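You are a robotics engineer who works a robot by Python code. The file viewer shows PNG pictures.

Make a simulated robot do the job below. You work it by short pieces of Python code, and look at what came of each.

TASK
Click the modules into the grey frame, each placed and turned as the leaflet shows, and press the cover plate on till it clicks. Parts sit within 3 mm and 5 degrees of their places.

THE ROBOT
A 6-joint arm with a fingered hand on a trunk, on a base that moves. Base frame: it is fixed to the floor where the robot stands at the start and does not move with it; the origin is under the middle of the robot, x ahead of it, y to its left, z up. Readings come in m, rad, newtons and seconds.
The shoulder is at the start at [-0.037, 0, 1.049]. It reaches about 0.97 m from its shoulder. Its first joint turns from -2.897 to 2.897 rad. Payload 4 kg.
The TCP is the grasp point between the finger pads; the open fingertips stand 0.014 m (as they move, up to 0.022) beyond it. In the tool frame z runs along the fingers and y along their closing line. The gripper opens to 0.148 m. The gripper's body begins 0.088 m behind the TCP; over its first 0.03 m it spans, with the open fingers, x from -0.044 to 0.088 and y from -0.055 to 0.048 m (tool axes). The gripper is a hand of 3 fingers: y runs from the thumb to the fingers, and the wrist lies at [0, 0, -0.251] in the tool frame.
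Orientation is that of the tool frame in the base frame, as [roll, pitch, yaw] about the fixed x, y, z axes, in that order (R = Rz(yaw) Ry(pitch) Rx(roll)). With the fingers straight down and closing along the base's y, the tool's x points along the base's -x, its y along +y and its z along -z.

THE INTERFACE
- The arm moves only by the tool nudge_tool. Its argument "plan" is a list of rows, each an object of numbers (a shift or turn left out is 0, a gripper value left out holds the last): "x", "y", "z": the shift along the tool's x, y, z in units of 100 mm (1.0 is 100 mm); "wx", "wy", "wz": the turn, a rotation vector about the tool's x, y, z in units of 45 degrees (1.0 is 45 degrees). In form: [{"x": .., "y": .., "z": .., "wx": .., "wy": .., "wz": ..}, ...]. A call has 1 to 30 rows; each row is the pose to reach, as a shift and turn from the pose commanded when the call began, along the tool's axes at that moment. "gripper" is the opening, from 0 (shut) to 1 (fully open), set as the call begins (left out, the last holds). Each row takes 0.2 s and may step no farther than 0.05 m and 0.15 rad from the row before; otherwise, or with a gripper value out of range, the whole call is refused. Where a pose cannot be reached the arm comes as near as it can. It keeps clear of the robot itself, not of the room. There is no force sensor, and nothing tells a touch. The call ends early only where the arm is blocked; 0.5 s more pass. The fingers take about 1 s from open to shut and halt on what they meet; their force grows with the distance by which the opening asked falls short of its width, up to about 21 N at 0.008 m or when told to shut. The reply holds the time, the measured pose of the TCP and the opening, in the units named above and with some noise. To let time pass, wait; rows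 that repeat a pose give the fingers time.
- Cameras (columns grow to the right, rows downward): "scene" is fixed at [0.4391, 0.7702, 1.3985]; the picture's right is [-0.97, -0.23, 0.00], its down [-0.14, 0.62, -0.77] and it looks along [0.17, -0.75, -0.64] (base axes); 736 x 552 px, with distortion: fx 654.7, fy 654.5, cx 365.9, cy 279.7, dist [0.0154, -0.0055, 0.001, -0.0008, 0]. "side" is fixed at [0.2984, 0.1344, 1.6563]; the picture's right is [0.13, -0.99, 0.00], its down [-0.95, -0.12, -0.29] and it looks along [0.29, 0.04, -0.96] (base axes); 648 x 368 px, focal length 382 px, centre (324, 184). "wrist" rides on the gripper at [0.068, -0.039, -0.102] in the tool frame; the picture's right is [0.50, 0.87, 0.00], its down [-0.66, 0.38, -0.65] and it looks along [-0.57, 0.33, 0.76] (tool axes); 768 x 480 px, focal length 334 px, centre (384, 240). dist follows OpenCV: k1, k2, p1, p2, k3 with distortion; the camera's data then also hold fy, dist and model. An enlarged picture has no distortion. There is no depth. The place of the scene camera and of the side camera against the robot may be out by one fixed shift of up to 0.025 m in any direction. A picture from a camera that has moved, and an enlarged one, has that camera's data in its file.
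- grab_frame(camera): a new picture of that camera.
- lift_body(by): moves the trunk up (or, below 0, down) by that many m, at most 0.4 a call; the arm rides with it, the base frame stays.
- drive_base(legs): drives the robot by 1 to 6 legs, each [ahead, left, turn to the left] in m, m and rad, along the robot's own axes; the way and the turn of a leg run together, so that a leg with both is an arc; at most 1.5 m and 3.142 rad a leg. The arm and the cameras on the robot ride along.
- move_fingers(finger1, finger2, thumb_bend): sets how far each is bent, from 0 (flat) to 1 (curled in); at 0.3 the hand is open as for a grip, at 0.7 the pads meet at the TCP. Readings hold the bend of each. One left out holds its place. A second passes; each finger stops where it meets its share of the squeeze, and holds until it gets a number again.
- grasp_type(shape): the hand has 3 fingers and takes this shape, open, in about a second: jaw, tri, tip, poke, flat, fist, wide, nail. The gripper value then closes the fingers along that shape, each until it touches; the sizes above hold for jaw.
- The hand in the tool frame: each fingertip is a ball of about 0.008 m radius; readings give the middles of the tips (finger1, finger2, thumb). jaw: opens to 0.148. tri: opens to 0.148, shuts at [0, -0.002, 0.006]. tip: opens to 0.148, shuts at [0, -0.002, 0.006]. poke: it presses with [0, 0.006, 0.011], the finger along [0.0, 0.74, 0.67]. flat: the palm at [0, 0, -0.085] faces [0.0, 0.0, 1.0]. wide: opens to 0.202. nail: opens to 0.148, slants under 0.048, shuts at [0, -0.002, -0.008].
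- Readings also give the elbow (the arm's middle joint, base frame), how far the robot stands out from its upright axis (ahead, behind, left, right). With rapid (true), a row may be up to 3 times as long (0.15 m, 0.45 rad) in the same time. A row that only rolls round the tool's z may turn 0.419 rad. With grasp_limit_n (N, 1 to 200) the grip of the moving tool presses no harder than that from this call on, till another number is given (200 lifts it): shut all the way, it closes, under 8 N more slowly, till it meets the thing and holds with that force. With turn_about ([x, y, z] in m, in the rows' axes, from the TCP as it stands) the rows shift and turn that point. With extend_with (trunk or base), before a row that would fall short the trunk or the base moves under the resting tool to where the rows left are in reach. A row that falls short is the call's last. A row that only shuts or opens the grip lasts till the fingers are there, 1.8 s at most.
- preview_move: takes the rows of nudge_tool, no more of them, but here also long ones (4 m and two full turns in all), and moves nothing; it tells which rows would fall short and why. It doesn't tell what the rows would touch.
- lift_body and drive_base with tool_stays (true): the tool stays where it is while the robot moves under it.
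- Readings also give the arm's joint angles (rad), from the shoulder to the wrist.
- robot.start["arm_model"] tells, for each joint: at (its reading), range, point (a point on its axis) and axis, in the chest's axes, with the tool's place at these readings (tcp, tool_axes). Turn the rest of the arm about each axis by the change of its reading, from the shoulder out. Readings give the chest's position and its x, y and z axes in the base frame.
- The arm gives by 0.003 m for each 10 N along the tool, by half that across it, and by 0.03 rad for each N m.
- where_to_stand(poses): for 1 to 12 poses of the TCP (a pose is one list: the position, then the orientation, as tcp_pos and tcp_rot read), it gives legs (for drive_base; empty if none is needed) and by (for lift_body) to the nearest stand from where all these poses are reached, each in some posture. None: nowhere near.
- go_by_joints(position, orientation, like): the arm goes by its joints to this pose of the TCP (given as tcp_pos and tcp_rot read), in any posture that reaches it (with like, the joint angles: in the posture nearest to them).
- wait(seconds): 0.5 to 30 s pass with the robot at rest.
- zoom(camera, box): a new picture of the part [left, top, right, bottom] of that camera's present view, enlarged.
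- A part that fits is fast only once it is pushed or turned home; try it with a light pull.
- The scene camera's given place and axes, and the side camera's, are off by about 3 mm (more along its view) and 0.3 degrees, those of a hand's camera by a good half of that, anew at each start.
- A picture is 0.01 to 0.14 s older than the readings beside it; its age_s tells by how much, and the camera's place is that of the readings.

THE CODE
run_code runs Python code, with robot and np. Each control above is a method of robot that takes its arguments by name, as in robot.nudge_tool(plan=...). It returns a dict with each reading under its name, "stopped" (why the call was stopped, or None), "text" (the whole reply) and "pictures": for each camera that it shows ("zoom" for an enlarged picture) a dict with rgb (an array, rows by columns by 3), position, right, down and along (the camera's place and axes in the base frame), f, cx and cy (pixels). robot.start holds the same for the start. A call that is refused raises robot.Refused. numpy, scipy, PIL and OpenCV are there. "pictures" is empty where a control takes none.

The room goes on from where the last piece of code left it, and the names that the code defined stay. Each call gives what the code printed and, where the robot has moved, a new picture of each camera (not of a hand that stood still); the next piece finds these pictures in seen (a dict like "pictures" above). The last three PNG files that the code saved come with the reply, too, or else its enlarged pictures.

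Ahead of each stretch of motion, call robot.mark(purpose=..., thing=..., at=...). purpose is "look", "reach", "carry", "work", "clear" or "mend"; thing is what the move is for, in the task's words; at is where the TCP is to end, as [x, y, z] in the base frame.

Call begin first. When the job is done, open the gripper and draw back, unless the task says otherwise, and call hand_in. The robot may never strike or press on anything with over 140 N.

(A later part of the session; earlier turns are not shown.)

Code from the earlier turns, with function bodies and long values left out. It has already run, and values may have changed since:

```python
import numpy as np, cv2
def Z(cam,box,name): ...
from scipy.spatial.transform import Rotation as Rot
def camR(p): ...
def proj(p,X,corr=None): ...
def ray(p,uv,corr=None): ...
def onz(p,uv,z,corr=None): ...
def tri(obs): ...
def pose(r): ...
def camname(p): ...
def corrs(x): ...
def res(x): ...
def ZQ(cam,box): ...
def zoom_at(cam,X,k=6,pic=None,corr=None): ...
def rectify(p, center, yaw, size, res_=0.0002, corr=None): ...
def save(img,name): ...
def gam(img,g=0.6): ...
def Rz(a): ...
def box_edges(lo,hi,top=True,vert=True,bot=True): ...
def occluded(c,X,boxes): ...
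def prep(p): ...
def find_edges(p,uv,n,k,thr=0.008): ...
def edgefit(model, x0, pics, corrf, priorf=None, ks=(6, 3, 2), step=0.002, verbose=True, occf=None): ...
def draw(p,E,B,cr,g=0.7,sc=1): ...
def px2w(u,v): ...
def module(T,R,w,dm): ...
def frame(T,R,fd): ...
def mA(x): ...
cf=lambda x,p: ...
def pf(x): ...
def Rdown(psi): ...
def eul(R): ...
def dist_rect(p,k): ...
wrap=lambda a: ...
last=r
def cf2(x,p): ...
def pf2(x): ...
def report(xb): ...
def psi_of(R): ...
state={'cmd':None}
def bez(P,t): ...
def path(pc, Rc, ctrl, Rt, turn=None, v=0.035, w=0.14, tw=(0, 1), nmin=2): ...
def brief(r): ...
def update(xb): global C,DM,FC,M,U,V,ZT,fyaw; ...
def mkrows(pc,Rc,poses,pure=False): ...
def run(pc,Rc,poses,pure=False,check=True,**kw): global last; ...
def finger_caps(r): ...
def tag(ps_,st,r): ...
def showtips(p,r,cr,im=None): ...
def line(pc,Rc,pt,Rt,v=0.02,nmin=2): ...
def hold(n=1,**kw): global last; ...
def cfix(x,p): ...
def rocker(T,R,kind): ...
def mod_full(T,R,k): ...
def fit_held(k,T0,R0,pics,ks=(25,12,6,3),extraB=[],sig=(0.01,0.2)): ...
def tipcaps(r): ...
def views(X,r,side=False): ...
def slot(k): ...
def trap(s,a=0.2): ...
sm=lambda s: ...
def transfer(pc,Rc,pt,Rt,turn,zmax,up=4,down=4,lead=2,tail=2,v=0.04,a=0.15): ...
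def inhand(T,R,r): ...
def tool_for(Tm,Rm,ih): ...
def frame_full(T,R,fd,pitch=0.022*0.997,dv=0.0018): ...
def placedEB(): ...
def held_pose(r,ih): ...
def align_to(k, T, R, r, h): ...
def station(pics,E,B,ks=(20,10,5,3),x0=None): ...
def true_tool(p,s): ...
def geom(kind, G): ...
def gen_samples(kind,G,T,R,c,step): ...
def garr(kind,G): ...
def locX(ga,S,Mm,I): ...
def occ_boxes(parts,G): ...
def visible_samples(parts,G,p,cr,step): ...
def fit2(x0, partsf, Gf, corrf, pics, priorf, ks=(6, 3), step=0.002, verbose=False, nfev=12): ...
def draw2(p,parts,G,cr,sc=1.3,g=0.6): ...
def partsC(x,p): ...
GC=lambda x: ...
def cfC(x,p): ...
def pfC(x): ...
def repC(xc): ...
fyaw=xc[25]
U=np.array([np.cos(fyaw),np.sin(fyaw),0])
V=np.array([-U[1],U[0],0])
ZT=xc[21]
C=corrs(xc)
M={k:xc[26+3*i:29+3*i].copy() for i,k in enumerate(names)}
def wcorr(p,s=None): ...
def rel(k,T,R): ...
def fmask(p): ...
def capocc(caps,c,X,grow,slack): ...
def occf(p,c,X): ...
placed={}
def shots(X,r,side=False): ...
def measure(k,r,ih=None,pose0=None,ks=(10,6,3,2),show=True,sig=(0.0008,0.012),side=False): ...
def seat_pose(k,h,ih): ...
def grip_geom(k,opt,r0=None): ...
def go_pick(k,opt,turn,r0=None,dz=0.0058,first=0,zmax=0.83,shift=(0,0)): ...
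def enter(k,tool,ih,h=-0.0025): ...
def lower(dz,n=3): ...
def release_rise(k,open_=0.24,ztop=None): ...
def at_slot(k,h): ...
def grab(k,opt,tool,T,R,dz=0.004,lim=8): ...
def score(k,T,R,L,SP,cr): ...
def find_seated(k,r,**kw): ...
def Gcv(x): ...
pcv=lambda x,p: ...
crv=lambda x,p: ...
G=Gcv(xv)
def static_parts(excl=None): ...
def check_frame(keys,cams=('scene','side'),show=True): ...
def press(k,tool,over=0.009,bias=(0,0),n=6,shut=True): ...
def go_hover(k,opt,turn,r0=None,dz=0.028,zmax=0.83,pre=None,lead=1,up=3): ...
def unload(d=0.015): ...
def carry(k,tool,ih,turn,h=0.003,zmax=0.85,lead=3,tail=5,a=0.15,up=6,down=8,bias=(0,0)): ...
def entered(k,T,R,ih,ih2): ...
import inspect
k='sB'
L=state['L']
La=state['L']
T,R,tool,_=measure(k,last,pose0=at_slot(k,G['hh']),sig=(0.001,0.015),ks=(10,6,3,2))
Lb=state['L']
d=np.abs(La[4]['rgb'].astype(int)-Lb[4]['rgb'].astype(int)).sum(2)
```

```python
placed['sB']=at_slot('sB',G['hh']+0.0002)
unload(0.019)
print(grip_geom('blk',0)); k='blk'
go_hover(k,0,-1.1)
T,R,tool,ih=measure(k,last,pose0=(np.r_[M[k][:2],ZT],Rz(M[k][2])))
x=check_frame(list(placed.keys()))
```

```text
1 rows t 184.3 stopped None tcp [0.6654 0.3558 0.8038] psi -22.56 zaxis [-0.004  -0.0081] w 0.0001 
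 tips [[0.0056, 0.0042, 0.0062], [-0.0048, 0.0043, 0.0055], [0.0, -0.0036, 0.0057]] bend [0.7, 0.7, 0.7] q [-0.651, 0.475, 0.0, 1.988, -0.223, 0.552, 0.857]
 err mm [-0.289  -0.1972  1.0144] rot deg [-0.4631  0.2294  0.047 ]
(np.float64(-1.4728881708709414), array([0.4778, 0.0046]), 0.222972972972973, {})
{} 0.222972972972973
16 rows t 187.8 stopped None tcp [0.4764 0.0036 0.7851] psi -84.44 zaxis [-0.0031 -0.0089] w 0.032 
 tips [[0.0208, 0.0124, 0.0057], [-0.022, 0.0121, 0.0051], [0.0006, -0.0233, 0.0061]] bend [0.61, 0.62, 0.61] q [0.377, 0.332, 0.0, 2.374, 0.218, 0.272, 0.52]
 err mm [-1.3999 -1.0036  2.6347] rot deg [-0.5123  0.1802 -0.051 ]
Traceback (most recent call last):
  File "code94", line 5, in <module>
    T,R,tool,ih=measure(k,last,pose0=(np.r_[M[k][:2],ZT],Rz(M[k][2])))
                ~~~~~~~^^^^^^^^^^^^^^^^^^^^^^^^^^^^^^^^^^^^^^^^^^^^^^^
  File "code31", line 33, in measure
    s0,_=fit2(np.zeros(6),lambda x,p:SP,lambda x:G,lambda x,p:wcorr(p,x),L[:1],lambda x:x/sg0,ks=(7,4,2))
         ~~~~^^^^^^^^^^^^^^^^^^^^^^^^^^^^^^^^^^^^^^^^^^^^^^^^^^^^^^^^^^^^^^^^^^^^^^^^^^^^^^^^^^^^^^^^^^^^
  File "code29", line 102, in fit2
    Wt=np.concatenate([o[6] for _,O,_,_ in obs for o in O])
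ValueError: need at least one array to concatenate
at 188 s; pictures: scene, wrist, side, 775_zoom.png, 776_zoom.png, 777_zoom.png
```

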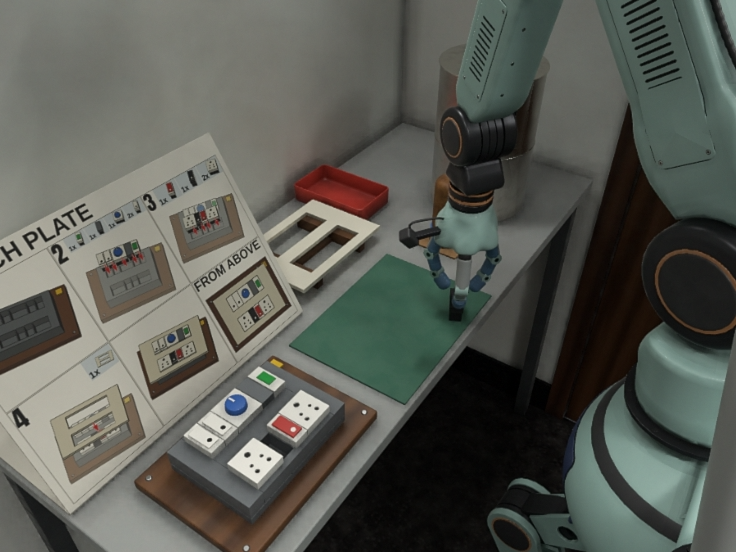

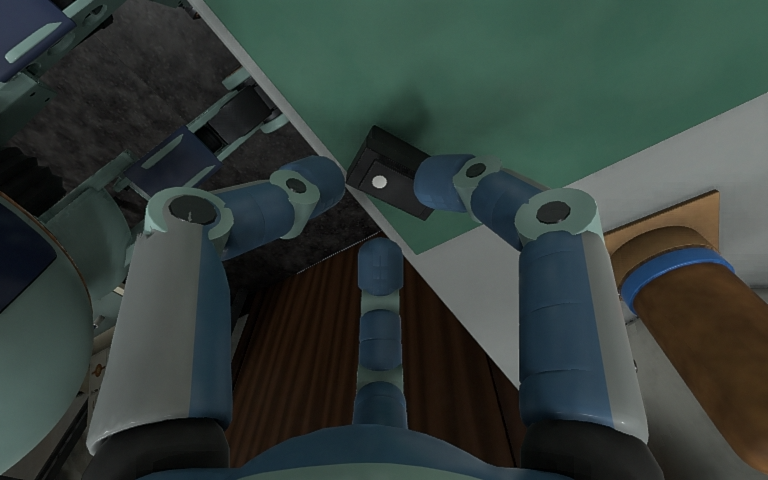

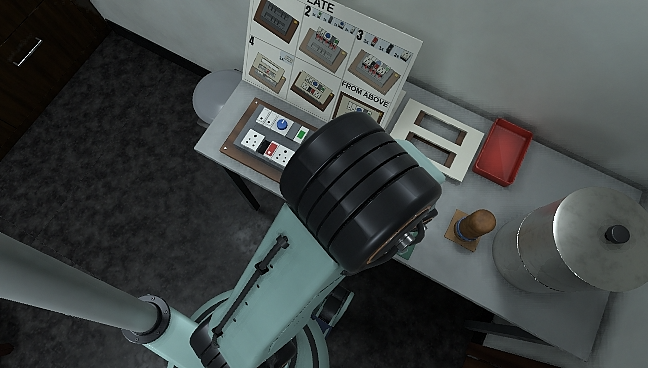

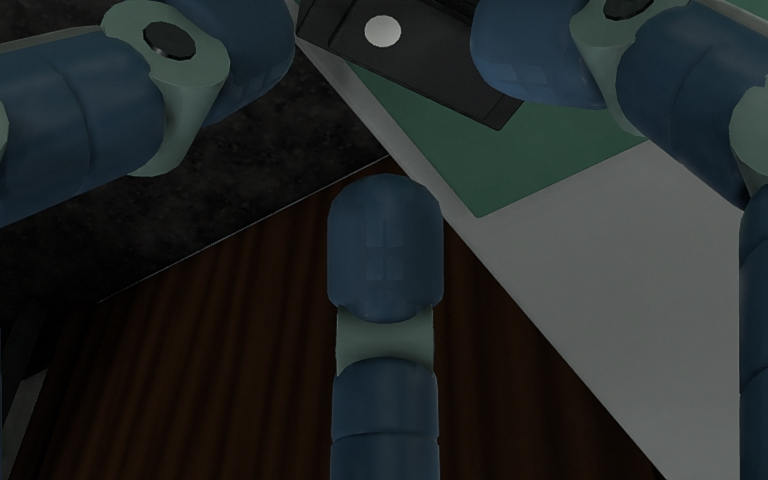

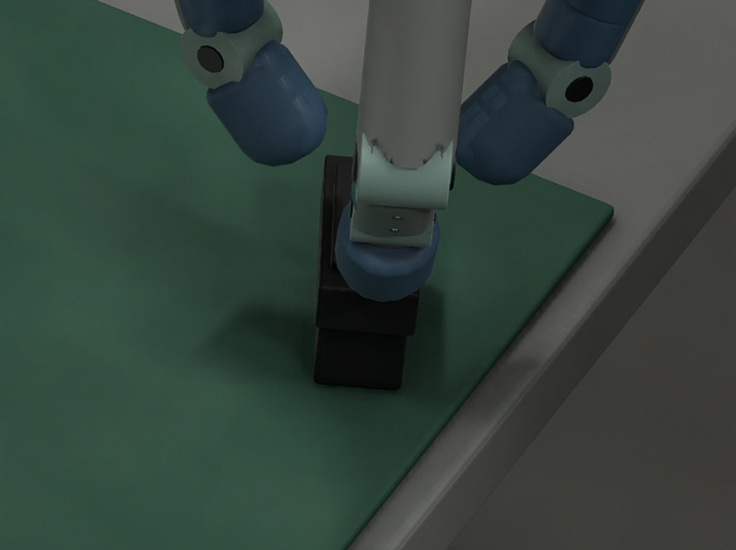

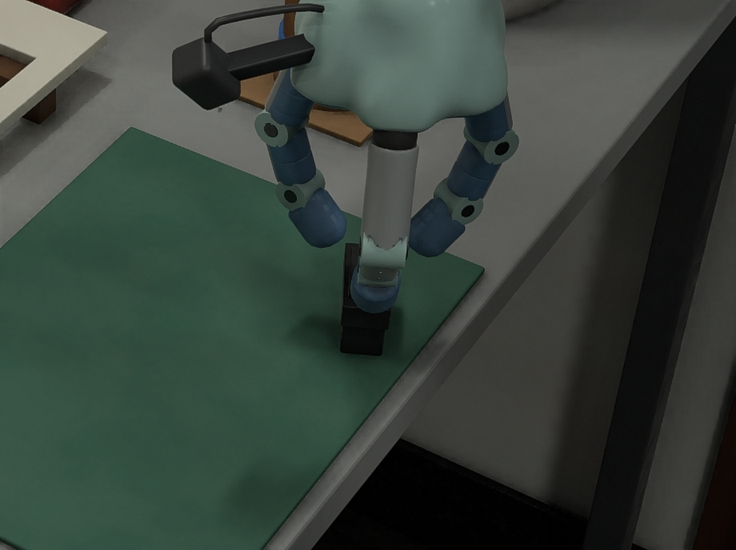

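```python
src=inspect.getsource(measure).replace("    s0,_=fit2(np.zeros(6),lambda x,p:SP,lambda x:G,lambda x,p:wcorr(p,x),L[:1],lambda x:x/sg0,ks=(7,4,2))\n",
"    try: s0,_=fit2(np.zeros(6),lambda x,p:SP,lambda x:G,lambda x,p:wcorr(p,x),L[:1],lambda x:x/sg0,ks=(7,4,2))\n    except ValueError: s0=np.zeros(6)\n")
exec(src)
T,R,tool,ih=measure(k,last,pose0=(np.r_[M[k][:2],ZT],Rz(M[k][2])),ks=(16,10,6,3,2))
x=check_frame(list(placed.keys()))
```

```text
true tcp [0.4764 0.0036 0.7858] zaxis [-0.002  -0.0106] inhand [ 1.3318  8.4358 31.563 ] dev [-0.2708 -0.1972 -0.1057] [ 0.4351 -0.1396 -0.2771]
blk top [ -42.7009 -371.4576  -14.1625] foot [ -42.716  -371.2075  -45.5799] rpy [  0.1805   0.4198 -63.283 ]
wA [-0.16 -0.1   0.14] [-0.33  0.48 -0.61]
gry [-1.15  0.48  2.32] [-3.18  0.33 -0.35]
dim [ 0.18 -0.05  0.23] [-0.3   0.49 -0.08]
grn [ 0.33 -0.34  0.45] [ 1.09  0.38 -0.32]
wB [-0.16 -0.02  0.23] [-0.85  0.54  0.09]
sA [-0.07  0.03  0.44] [-0.17 -0.79 -0.09]
red [-0.26  0.06  0.4 ] [-0.98  0.56 -0.29]
sB [-0.05 -0.09  0.58] [-0.01 -0.53 -0.44]
at 188 s; pictures: a.png, b.png, c.png
```

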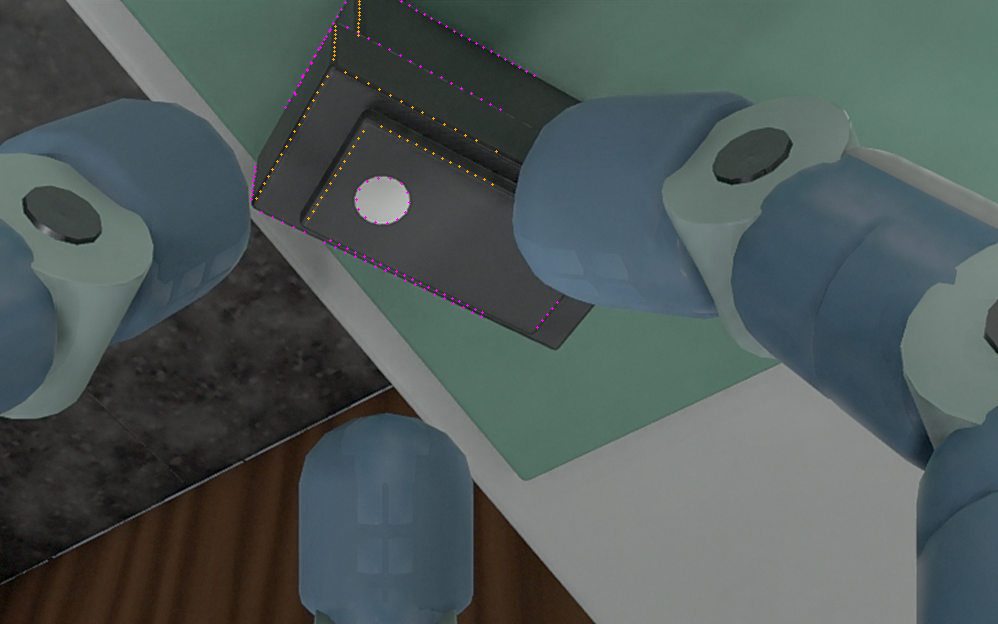

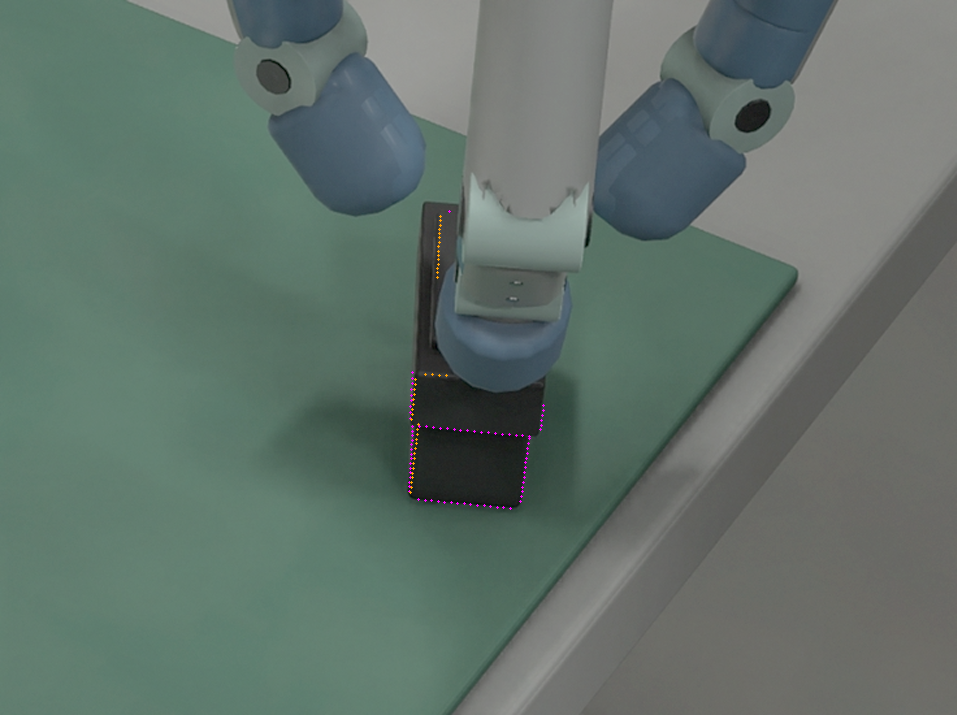

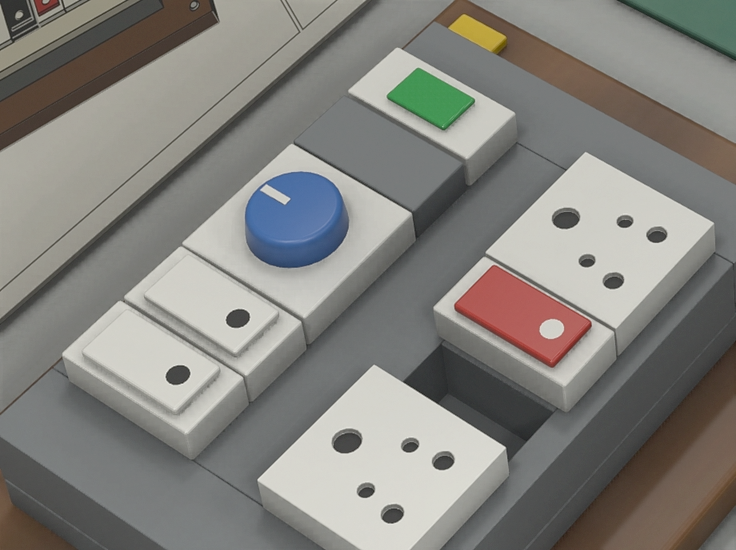

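```python
T,R,tool,ih=grab(k,0,tool,T,R,dz=0.0055)
```

```text
4 rows t 188.8 stopped None tcp [0.478  0.0055 0.76  ] psi -84.84 zaxis [-0.0049 -0.001 ] w 0.032 
 tips [[0.0208, 0.0124, 0.0057], [-0.022, 0.0121, 0.0051], [0.0006, -0.0233, 0.0061]] bend [0.61, 0.62, 0.61] q [0.367, 0.412, 0.0, 2.36, 0.29, 0.215, 0.464]
 err mm [0.4253 1.0893 0.0347] rot deg [-0.06    0.2822 -0.1766]
t 190.1 stopped None tcp [0.4779 0.0056 0.7603] psi -84.96 zaxis [-0.0049 -0.001 ] w 0.0217 
 tips [[0.0172, 0.0095, 0.0066], [-0.0166, 0.0085, 0.0052], [-0.0003, -0.0175, 0.0055]] bend [0.64, 0.65, 0.64] q [0.367, 0.41, 0.0, 2.361, 0.291, 0.215, 0.463]
true tcp [0.4787 0.0061 0.7594] zaxis [-0.0029 -0.0004] inhand [ 0.4796 10.8555  4.4626] dev [ 1.6322  1.4214 -0.4178] [0.1721 1.5719 0.4936]
blk top [ -41.2497 -370.4322  -13.5803] foot [ -42.1029 -370.4122  -44.9871] rpy [ -1.3673   0.7438 -62.8051]
at 190 s; pictures: scene, wrist, side, a.png, b.png
```

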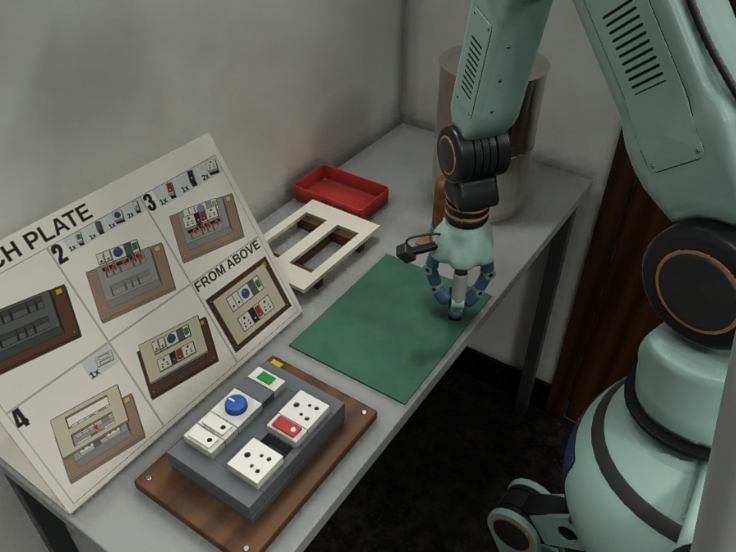

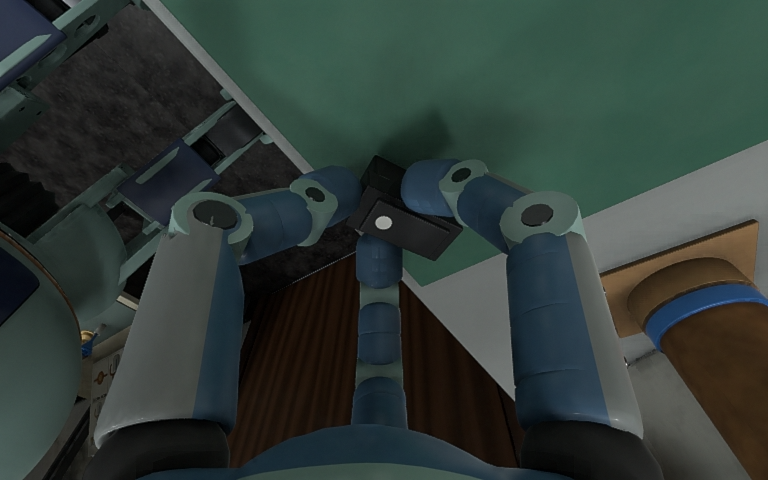

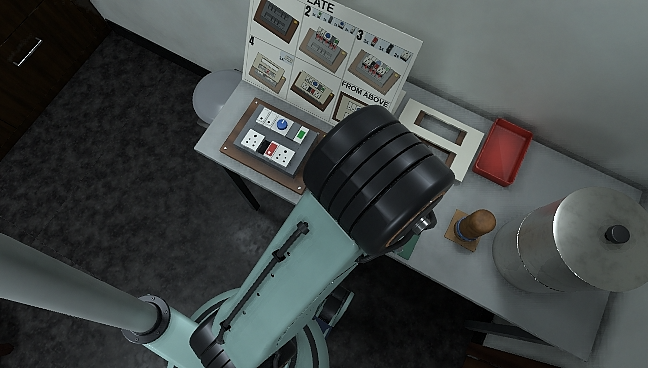

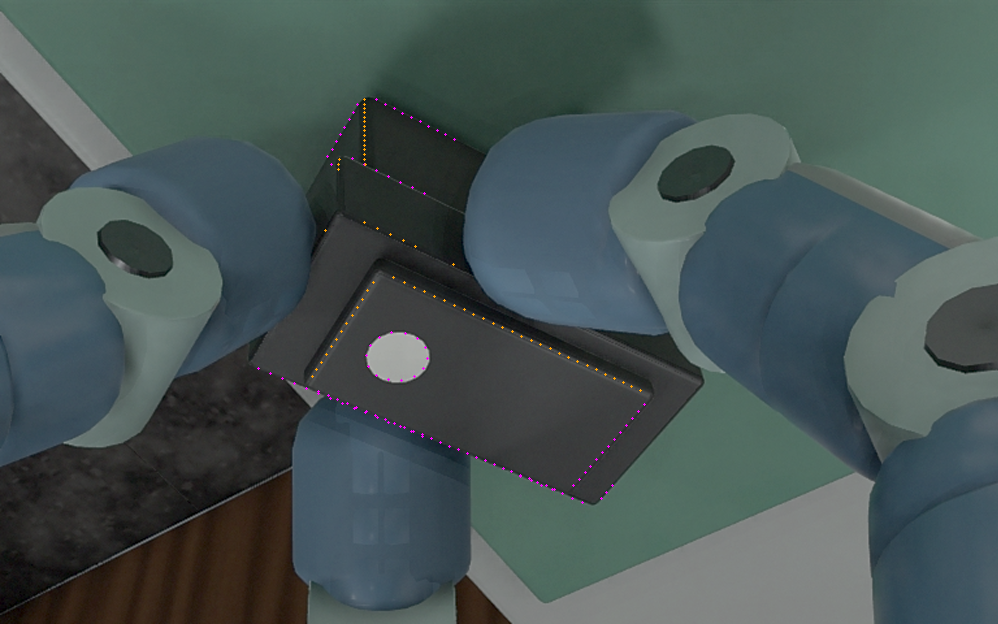

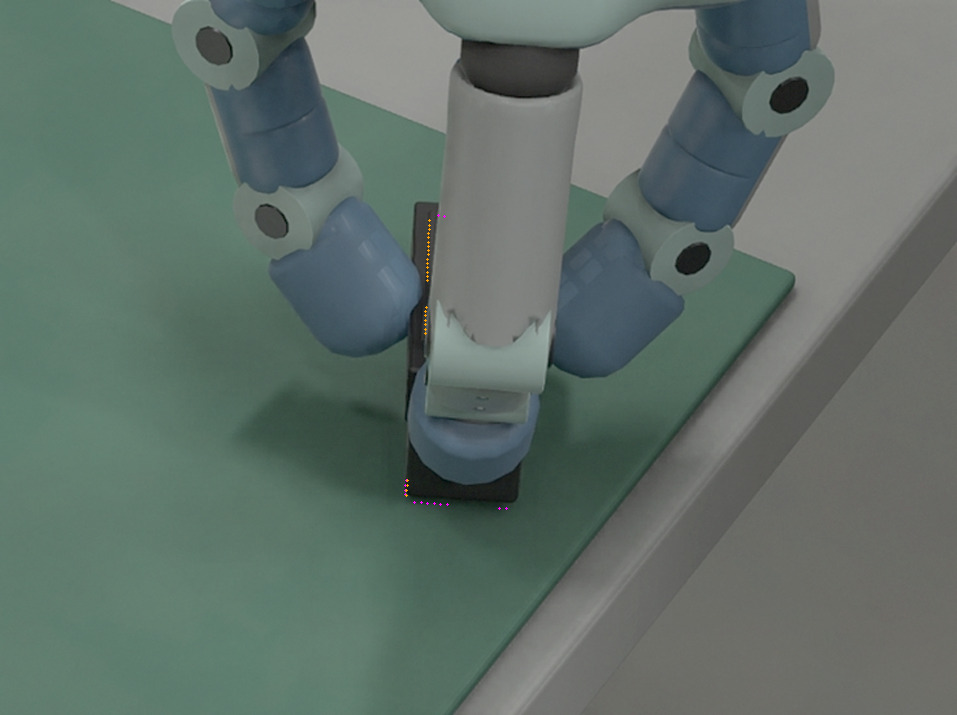

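```python
carry(k,tool,ih,1.1,h=0.0145,bias=(0.001,0.0005),down=6,tail=3)
T,R,tool,ih=measure(k,last,ih,sig=(0.001,0.015),ks=(14,8,4,2))
```

```text
19 rows t 194.3 stopped None tcp [0.6421 0.3285 0.8197] psi -21.78 zaxis [0.0228 0.0232] w 0.022 
 tips [[0.0159, 0.0091, 0.0053], [-0.0166, 0.0085, 0.0052], [-0.0007, -0.0162, 0.0056]] bend [0.64, 0.65, 0.65] q [-0.592, 0.37, 0.0, 2.117, -0.182, 0.485, 0.75]
 err mm [-2.342  -0.4365  0.9475] rot deg [ 0.478  -0.1783  0.2846]
true tcp [0.6435 0.3278 0.8204] zaxis [0.0214 0.0247] inhand [ 0.2272 11.5261  4.0615] dev [ 0.6425 -0.583   0.5317] [ 1.2291 -0.4502 -0.5495]
blk top [ 1.2163 -1.0628 47.9843] foot [ 1.2154 -0.054  16.582 ] rpy [ 1.8399  0.0116 -0.3073]
at 194 s; pictures: scene, wrist, side, a.png, b.png
```

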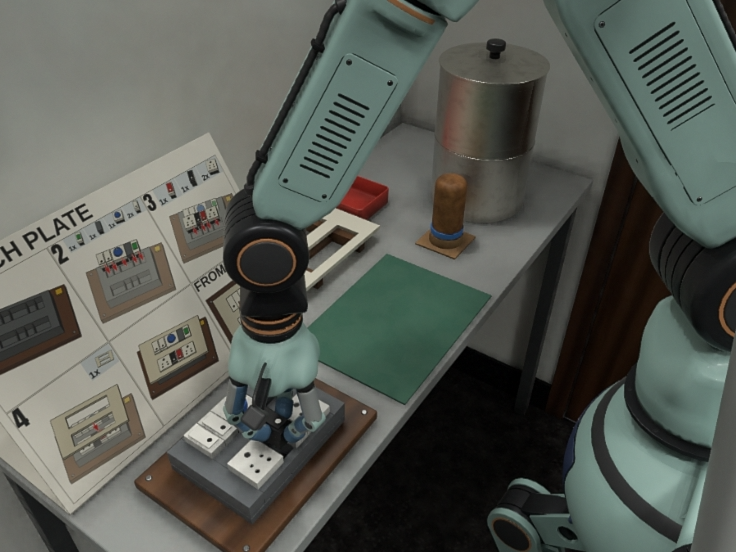

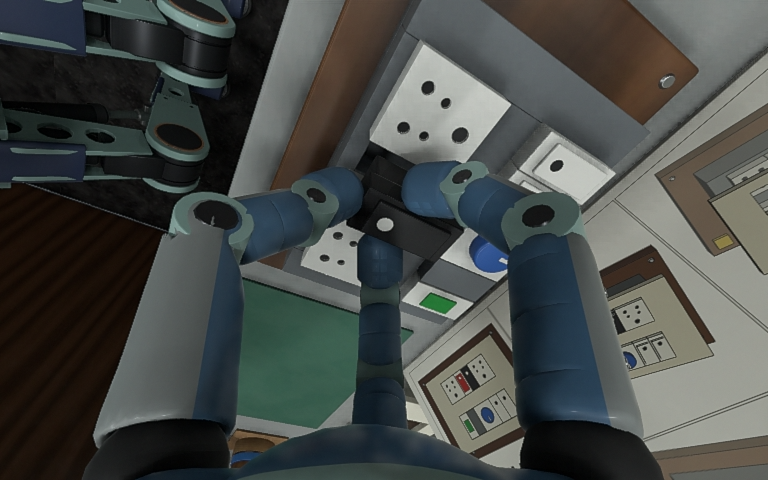

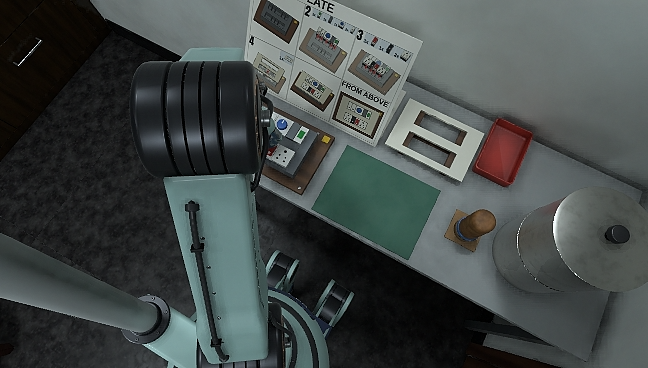

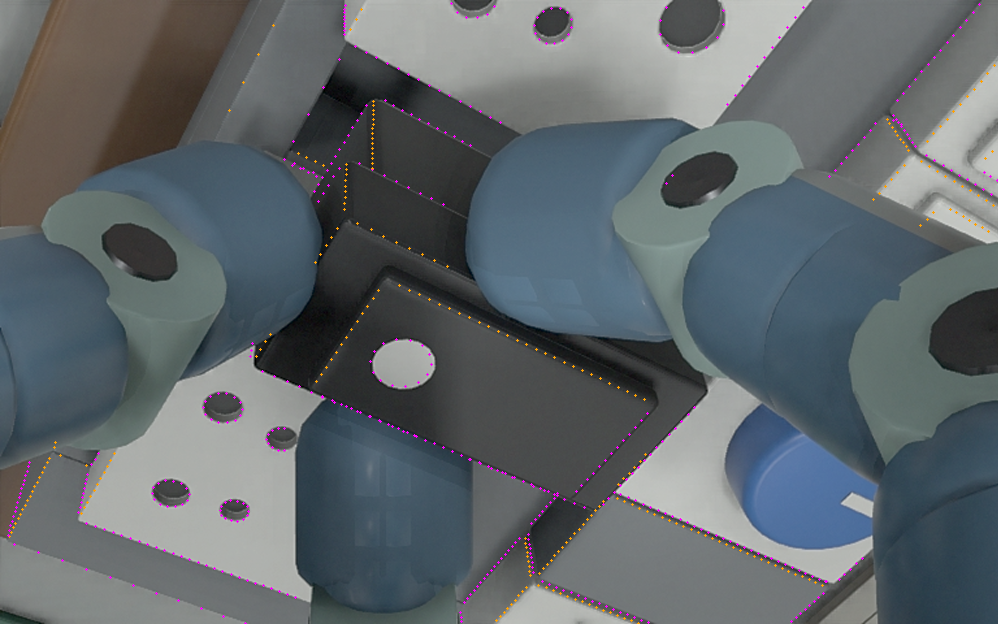

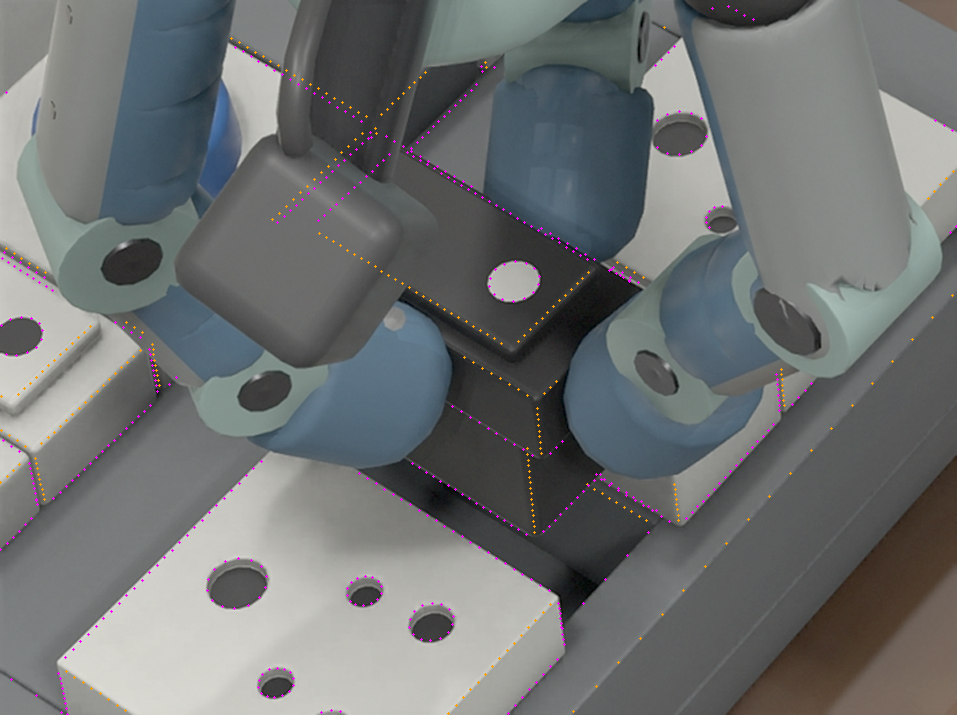

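```python
pt,Rt=seat_pose(k,0.0025,ih); pc,Rc=tool
ps=[(np.r_[pt[:2],pc[2]+(pt[2]-pc[2])*a],Rt) for a in (0.15,0.45,0.8,1)]
run(pc,Rc,ps)
T,R,tool,ih=measure(k,last,ih,sig=(0.0004,0.008),ks=(8,4,2))
```

```text
4 rows t 195.6 stopped None tcp [0.6395 0.3299 0.8038] psi -21.75 zaxis [ 0.0093 -0.0134] w 0.0213 
 tips [[0.0164, 0.0104, 0.0069], [-0.0158, 0.01, 0.0059], [-0.0007, -0.0162, 0.0056]] bend [0.64, 0.64, 0.65] q [-0.613, 0.415, 0.0, 2.1, -0.257, 0.489, 0.84]
 err mm [-3.3105  0.5976 -2.576 ] rot deg [-0.4725  0.0235 -0.2594]
true tcp [0.6426 0.3305 0.8055] zaxis [ 0.0059 -0.0109] inhand [ 0.6511 11.82    4.1167] dev [0.443  0.2073 0.1385] [0.6481 1.6498 0.2601]
blk top [-0.368   1.3466 32.9586] foot [-1.2956  1.0696  1.5551] rpy [-0.5041  1.6922  0.0365]
at 196 s; pictures: scene, wrist, side, a.png, b.png
```

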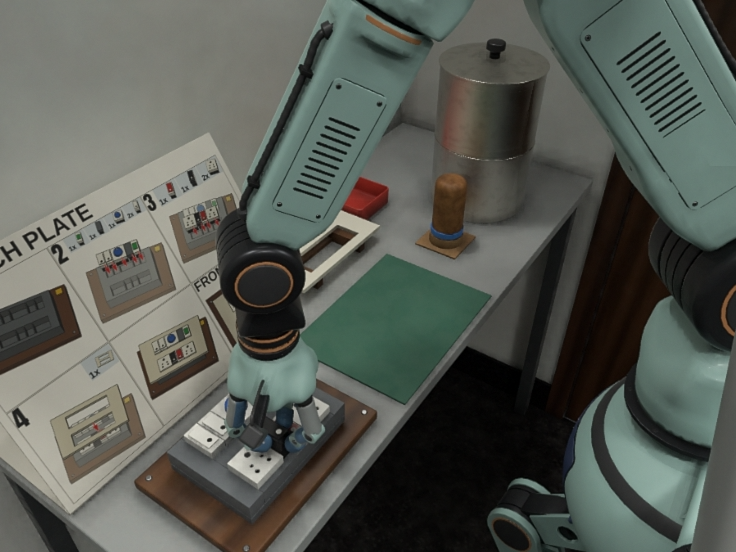

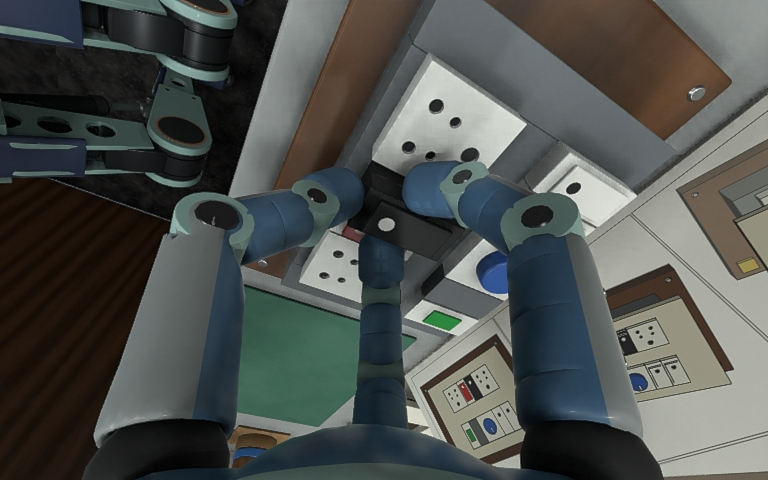

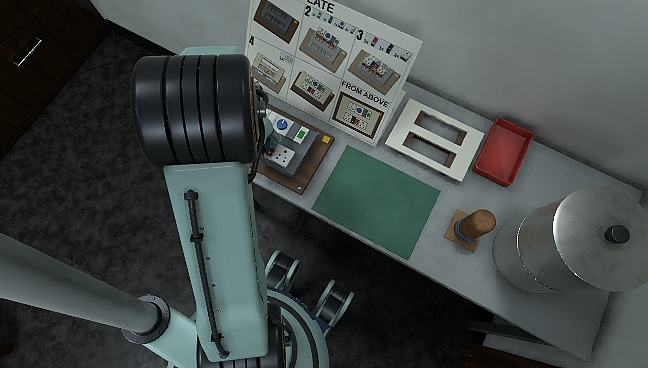

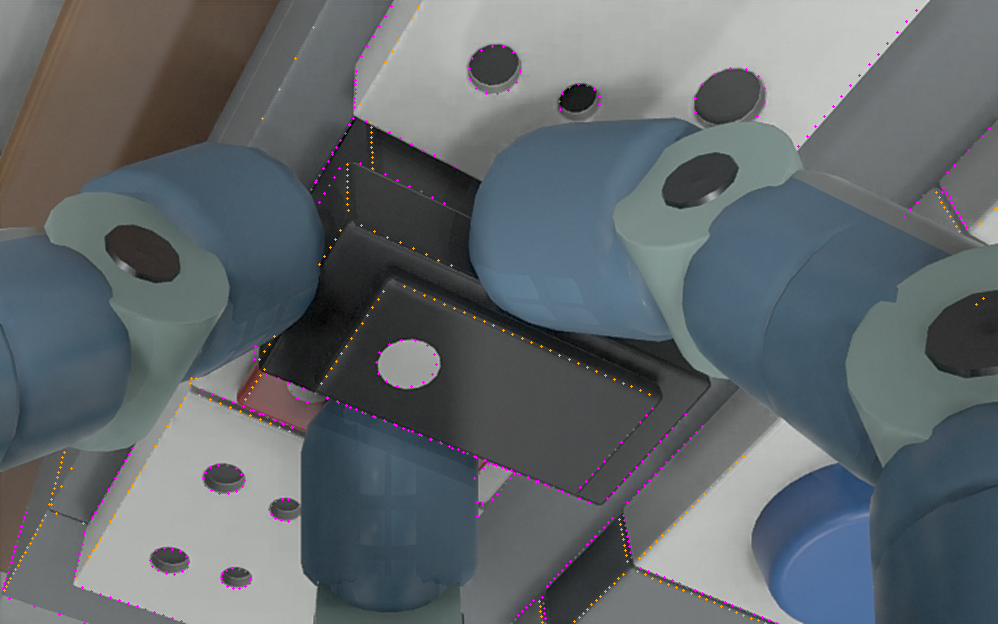

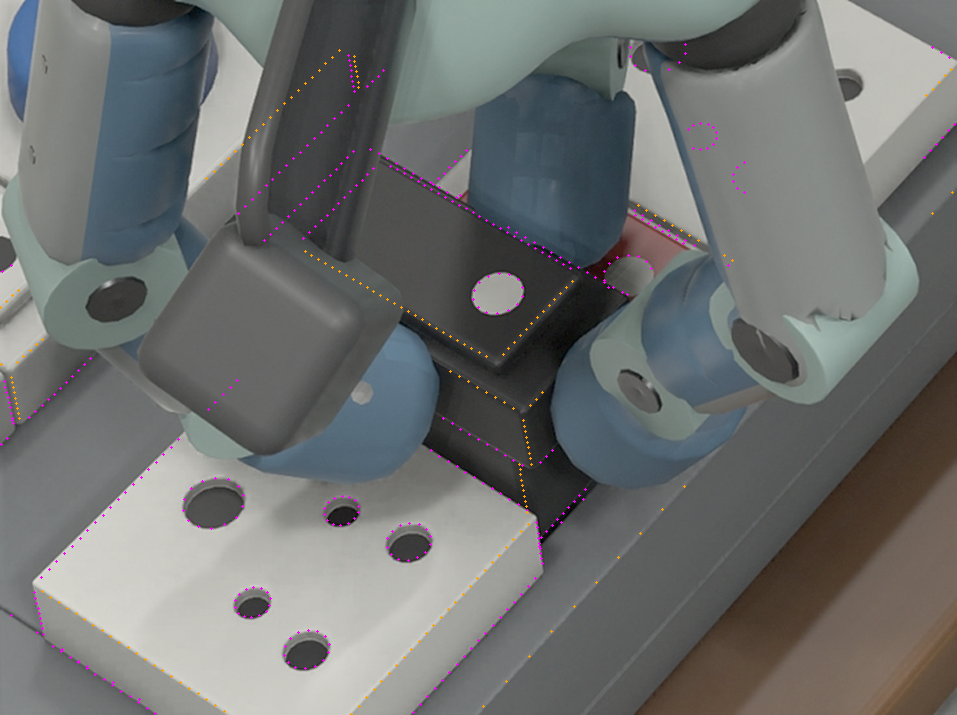

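```python
def avgz(cam,box,n=4):
    ps=[ZQ(cam,box) for i in range(n)]; p=dict(ps[0]); p['rgb']=np.mean([q['rgb'].astype(float) for q in ps],0).clip(0,255).astype(np.uint8); return p
import PIL.Image as PI
pw=avgz('wrist',[330,150,460,231]); 
uv=proj(robot.grab_frame(camera='scene')['pictures']['scene'],np.array([T+[0,0,-0.02]-0.015*U]),C['scene'])[0]; print(uv)
ps_=avgz('scene',[int(uv[0])-40,int(uv[1])-30,int(uv[0])+40,int(uv[1])+30])
def boost(a,g=4): return np.clip(a.astype(float)*g,0,255).astype(np.uint8)
save(boost(pw['rgb']),'a'); save(boost(ps_['rgb']),'b')
q=dict(ps_); q['rgb']=boost(ps_['rgb'],2.5); q['caps']=tipcaps(last)
save(draw2(q,static_parts(k)+[(k,T,R)],G,C['scene']),'c')
```

```text
[283.7915 446.3903]
at 196 s; pictures: a.png, b.png, c.png
```

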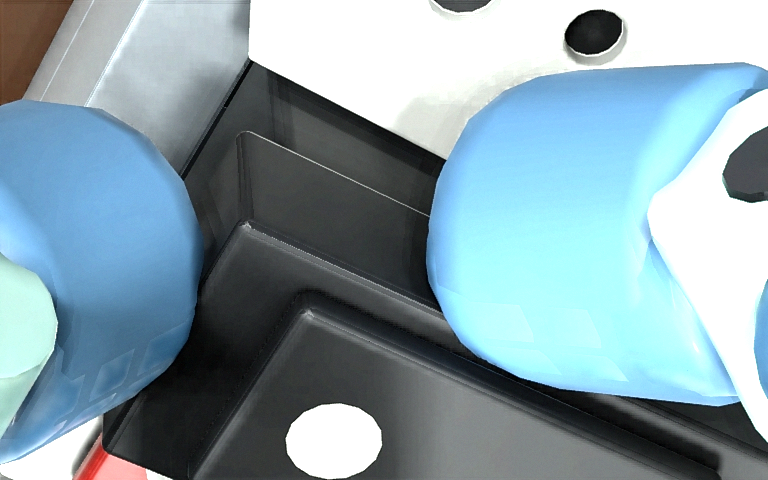

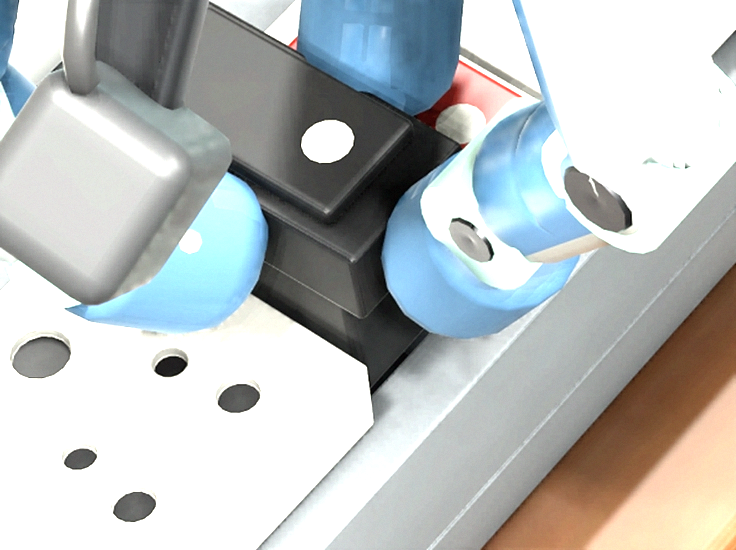

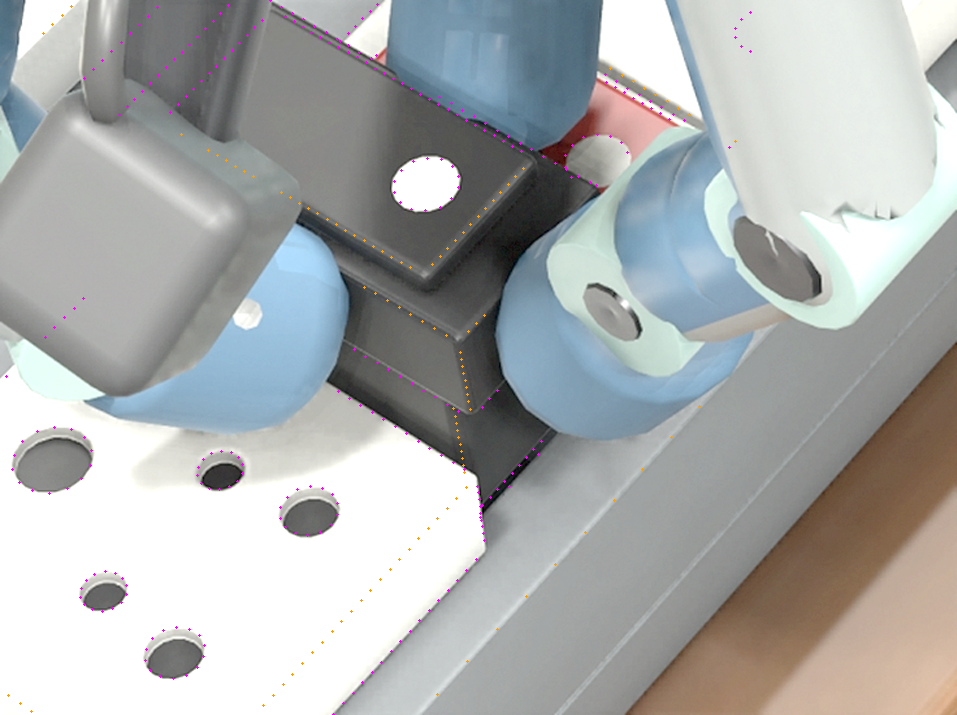

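```python
pc,Rc=tool
d=0.0003*U-0.0011*V
# in-hand pose: drop the doubtful pitch
Rm=Rz(fyaw)@Rot.from_euler('xyz',[-0.4,0.4,0.0],degrees=True).as_matrix(); ih=(ih[0],Rc.T@Rm)
ps=[(pc+d+[0,0,0.0003],Rc),(pc+d+[0,0,-0.0003],Rc),(pc+d+[0,0,-0.0028],Rc),(pc+d+[0,0,-0.0053],Rc)]
run(pc,Rc,ps)
T,R,tool,ih2=measure(k,last,ih,sig=(0.0004,0.004),ks=(8,4,2)); print(entered(k,T,R,ih,ih2))
ps_=avgz('scene',[int(uv[0])-40,int(uv[1])-30,int(uv[0])+40,int(uv[1])+30]); save(boost(ps_['rgb'],3),'c')
```

```text
4 rows t 197.0 stopped None tcp [0.6412 0.3291 0.8011] psi -21.75 zaxis [ 0.0093 -0.0134] w 0.022 
 tips [[0.0158, 0.0094, 0.0044], [-0.0158, 0.01, 0.0059], [-0.0007, -0.0162, 0.0056]] bend [0.64, 0.64, 0.64] q [-0.606, 0.426, 0.0, 2.1, -0.258, 0.476, 0.836]
 err mm [-1.2366 -0.2343  0.9105] rot deg [-0.144  -0.1923 -0.0501]
true tcp [0.6432 0.3285 0.8007] zaxis [ 0.0068 -0.0108] inhand [ 0.2056 11.9846  4.519 ] dev [ 0.0343 -0.5031 -0.3975] [ 0.8347  0.877  -0.0684]
blk top [ 1.0957 -0.6506 27.7697] foot [ 0.3345 -0.6251 -3.6394] rpy [ 0.0459  1.3883 -0.0247]
True
at 197 s; pictures: scene, wrist, side, a.png, b.png, c.png
```

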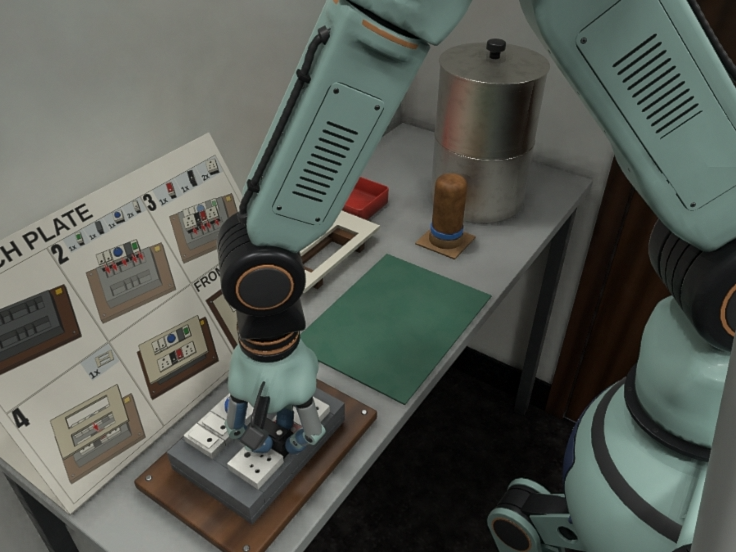

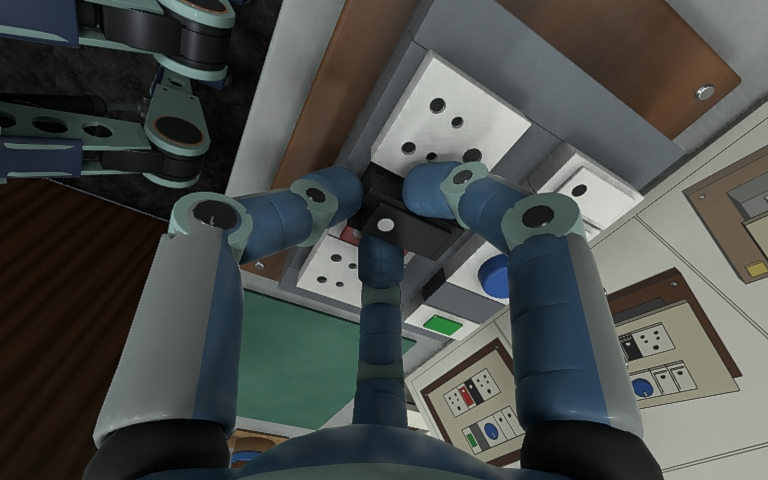

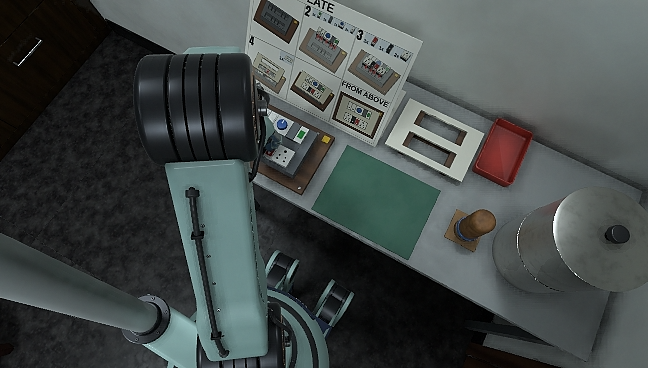

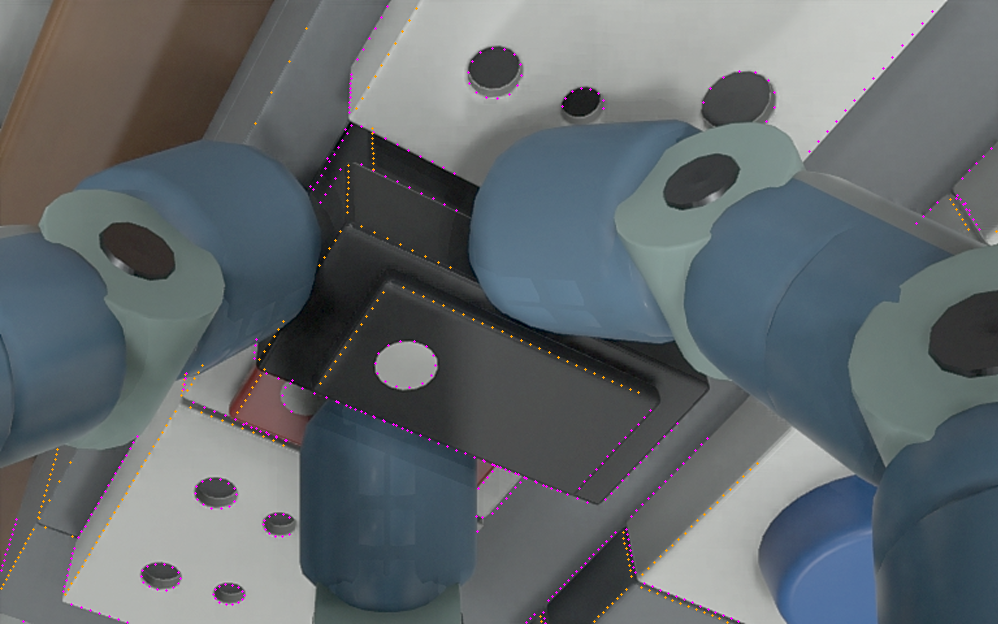

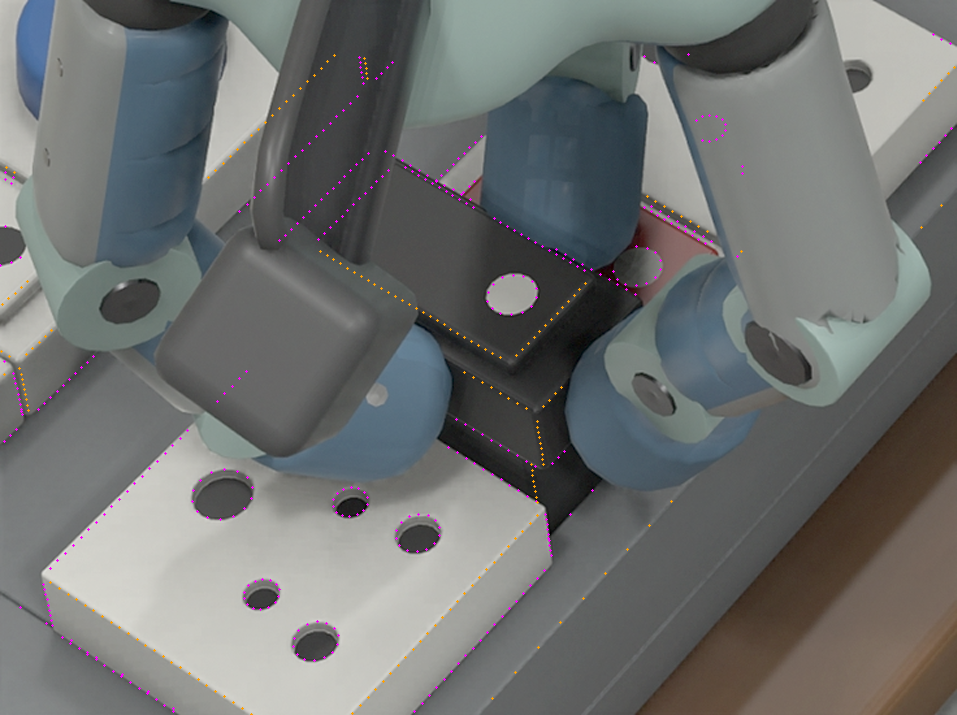

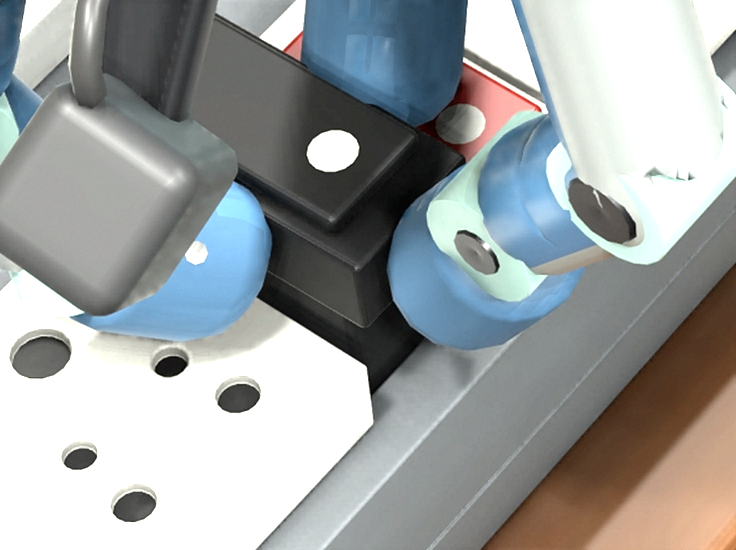

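```python
ih=ih2; pc,Rc=tool
d=-0.0006*U+0.0004*V+[0,0,-0.0015]
run(pc,Rc,[(pc+d/2,Rc),(pc+d,Rc)],grasp_limit_n=5)
T,R,tool,ih2=measure(k,last,ih,sig=(0.0004,0.004),ks=(8,4,2)); print(entered(k,T,R,ih,ih2))
```

```text
2 rows t 197.9 stopped None tcp [0.6413 0.3295 0.8   ] psi -21.75 zaxis [ 0.0093 -0.0134] w 0.0242 
 tips [[0.0171, 0.0097, 0.0048], [-0.0162, 0.0096, 0.0047], [0.0, -0.018, 0.0049]] bend [0.64, 0.64, 0.64] q [-0.609, 0.428, 0.0, 2.1, -0.264, 0.475, 0.843]
 err mm [-1.4845  0.359   0.8117] rot deg [-0.146  -0.1433 -0.0694]
true tcp [0.6431 0.3293 0.7994] zaxis [ 0.0064 -0.0119] inhand [ 0.143  11.7327  4.5365] dev [-0.1915 -0.0266 -0.0162] [-0.133  -0.4452 -0.5703]
blk top [ 0.4383 -0.0848 26.4573] foot [ 0.0076 -0.0799 -4.9582] rpy [ 0.0001  0.7856 -0.6566]
True
at 198 s; pictures: scene, wrist, side, a.png, b.png
```

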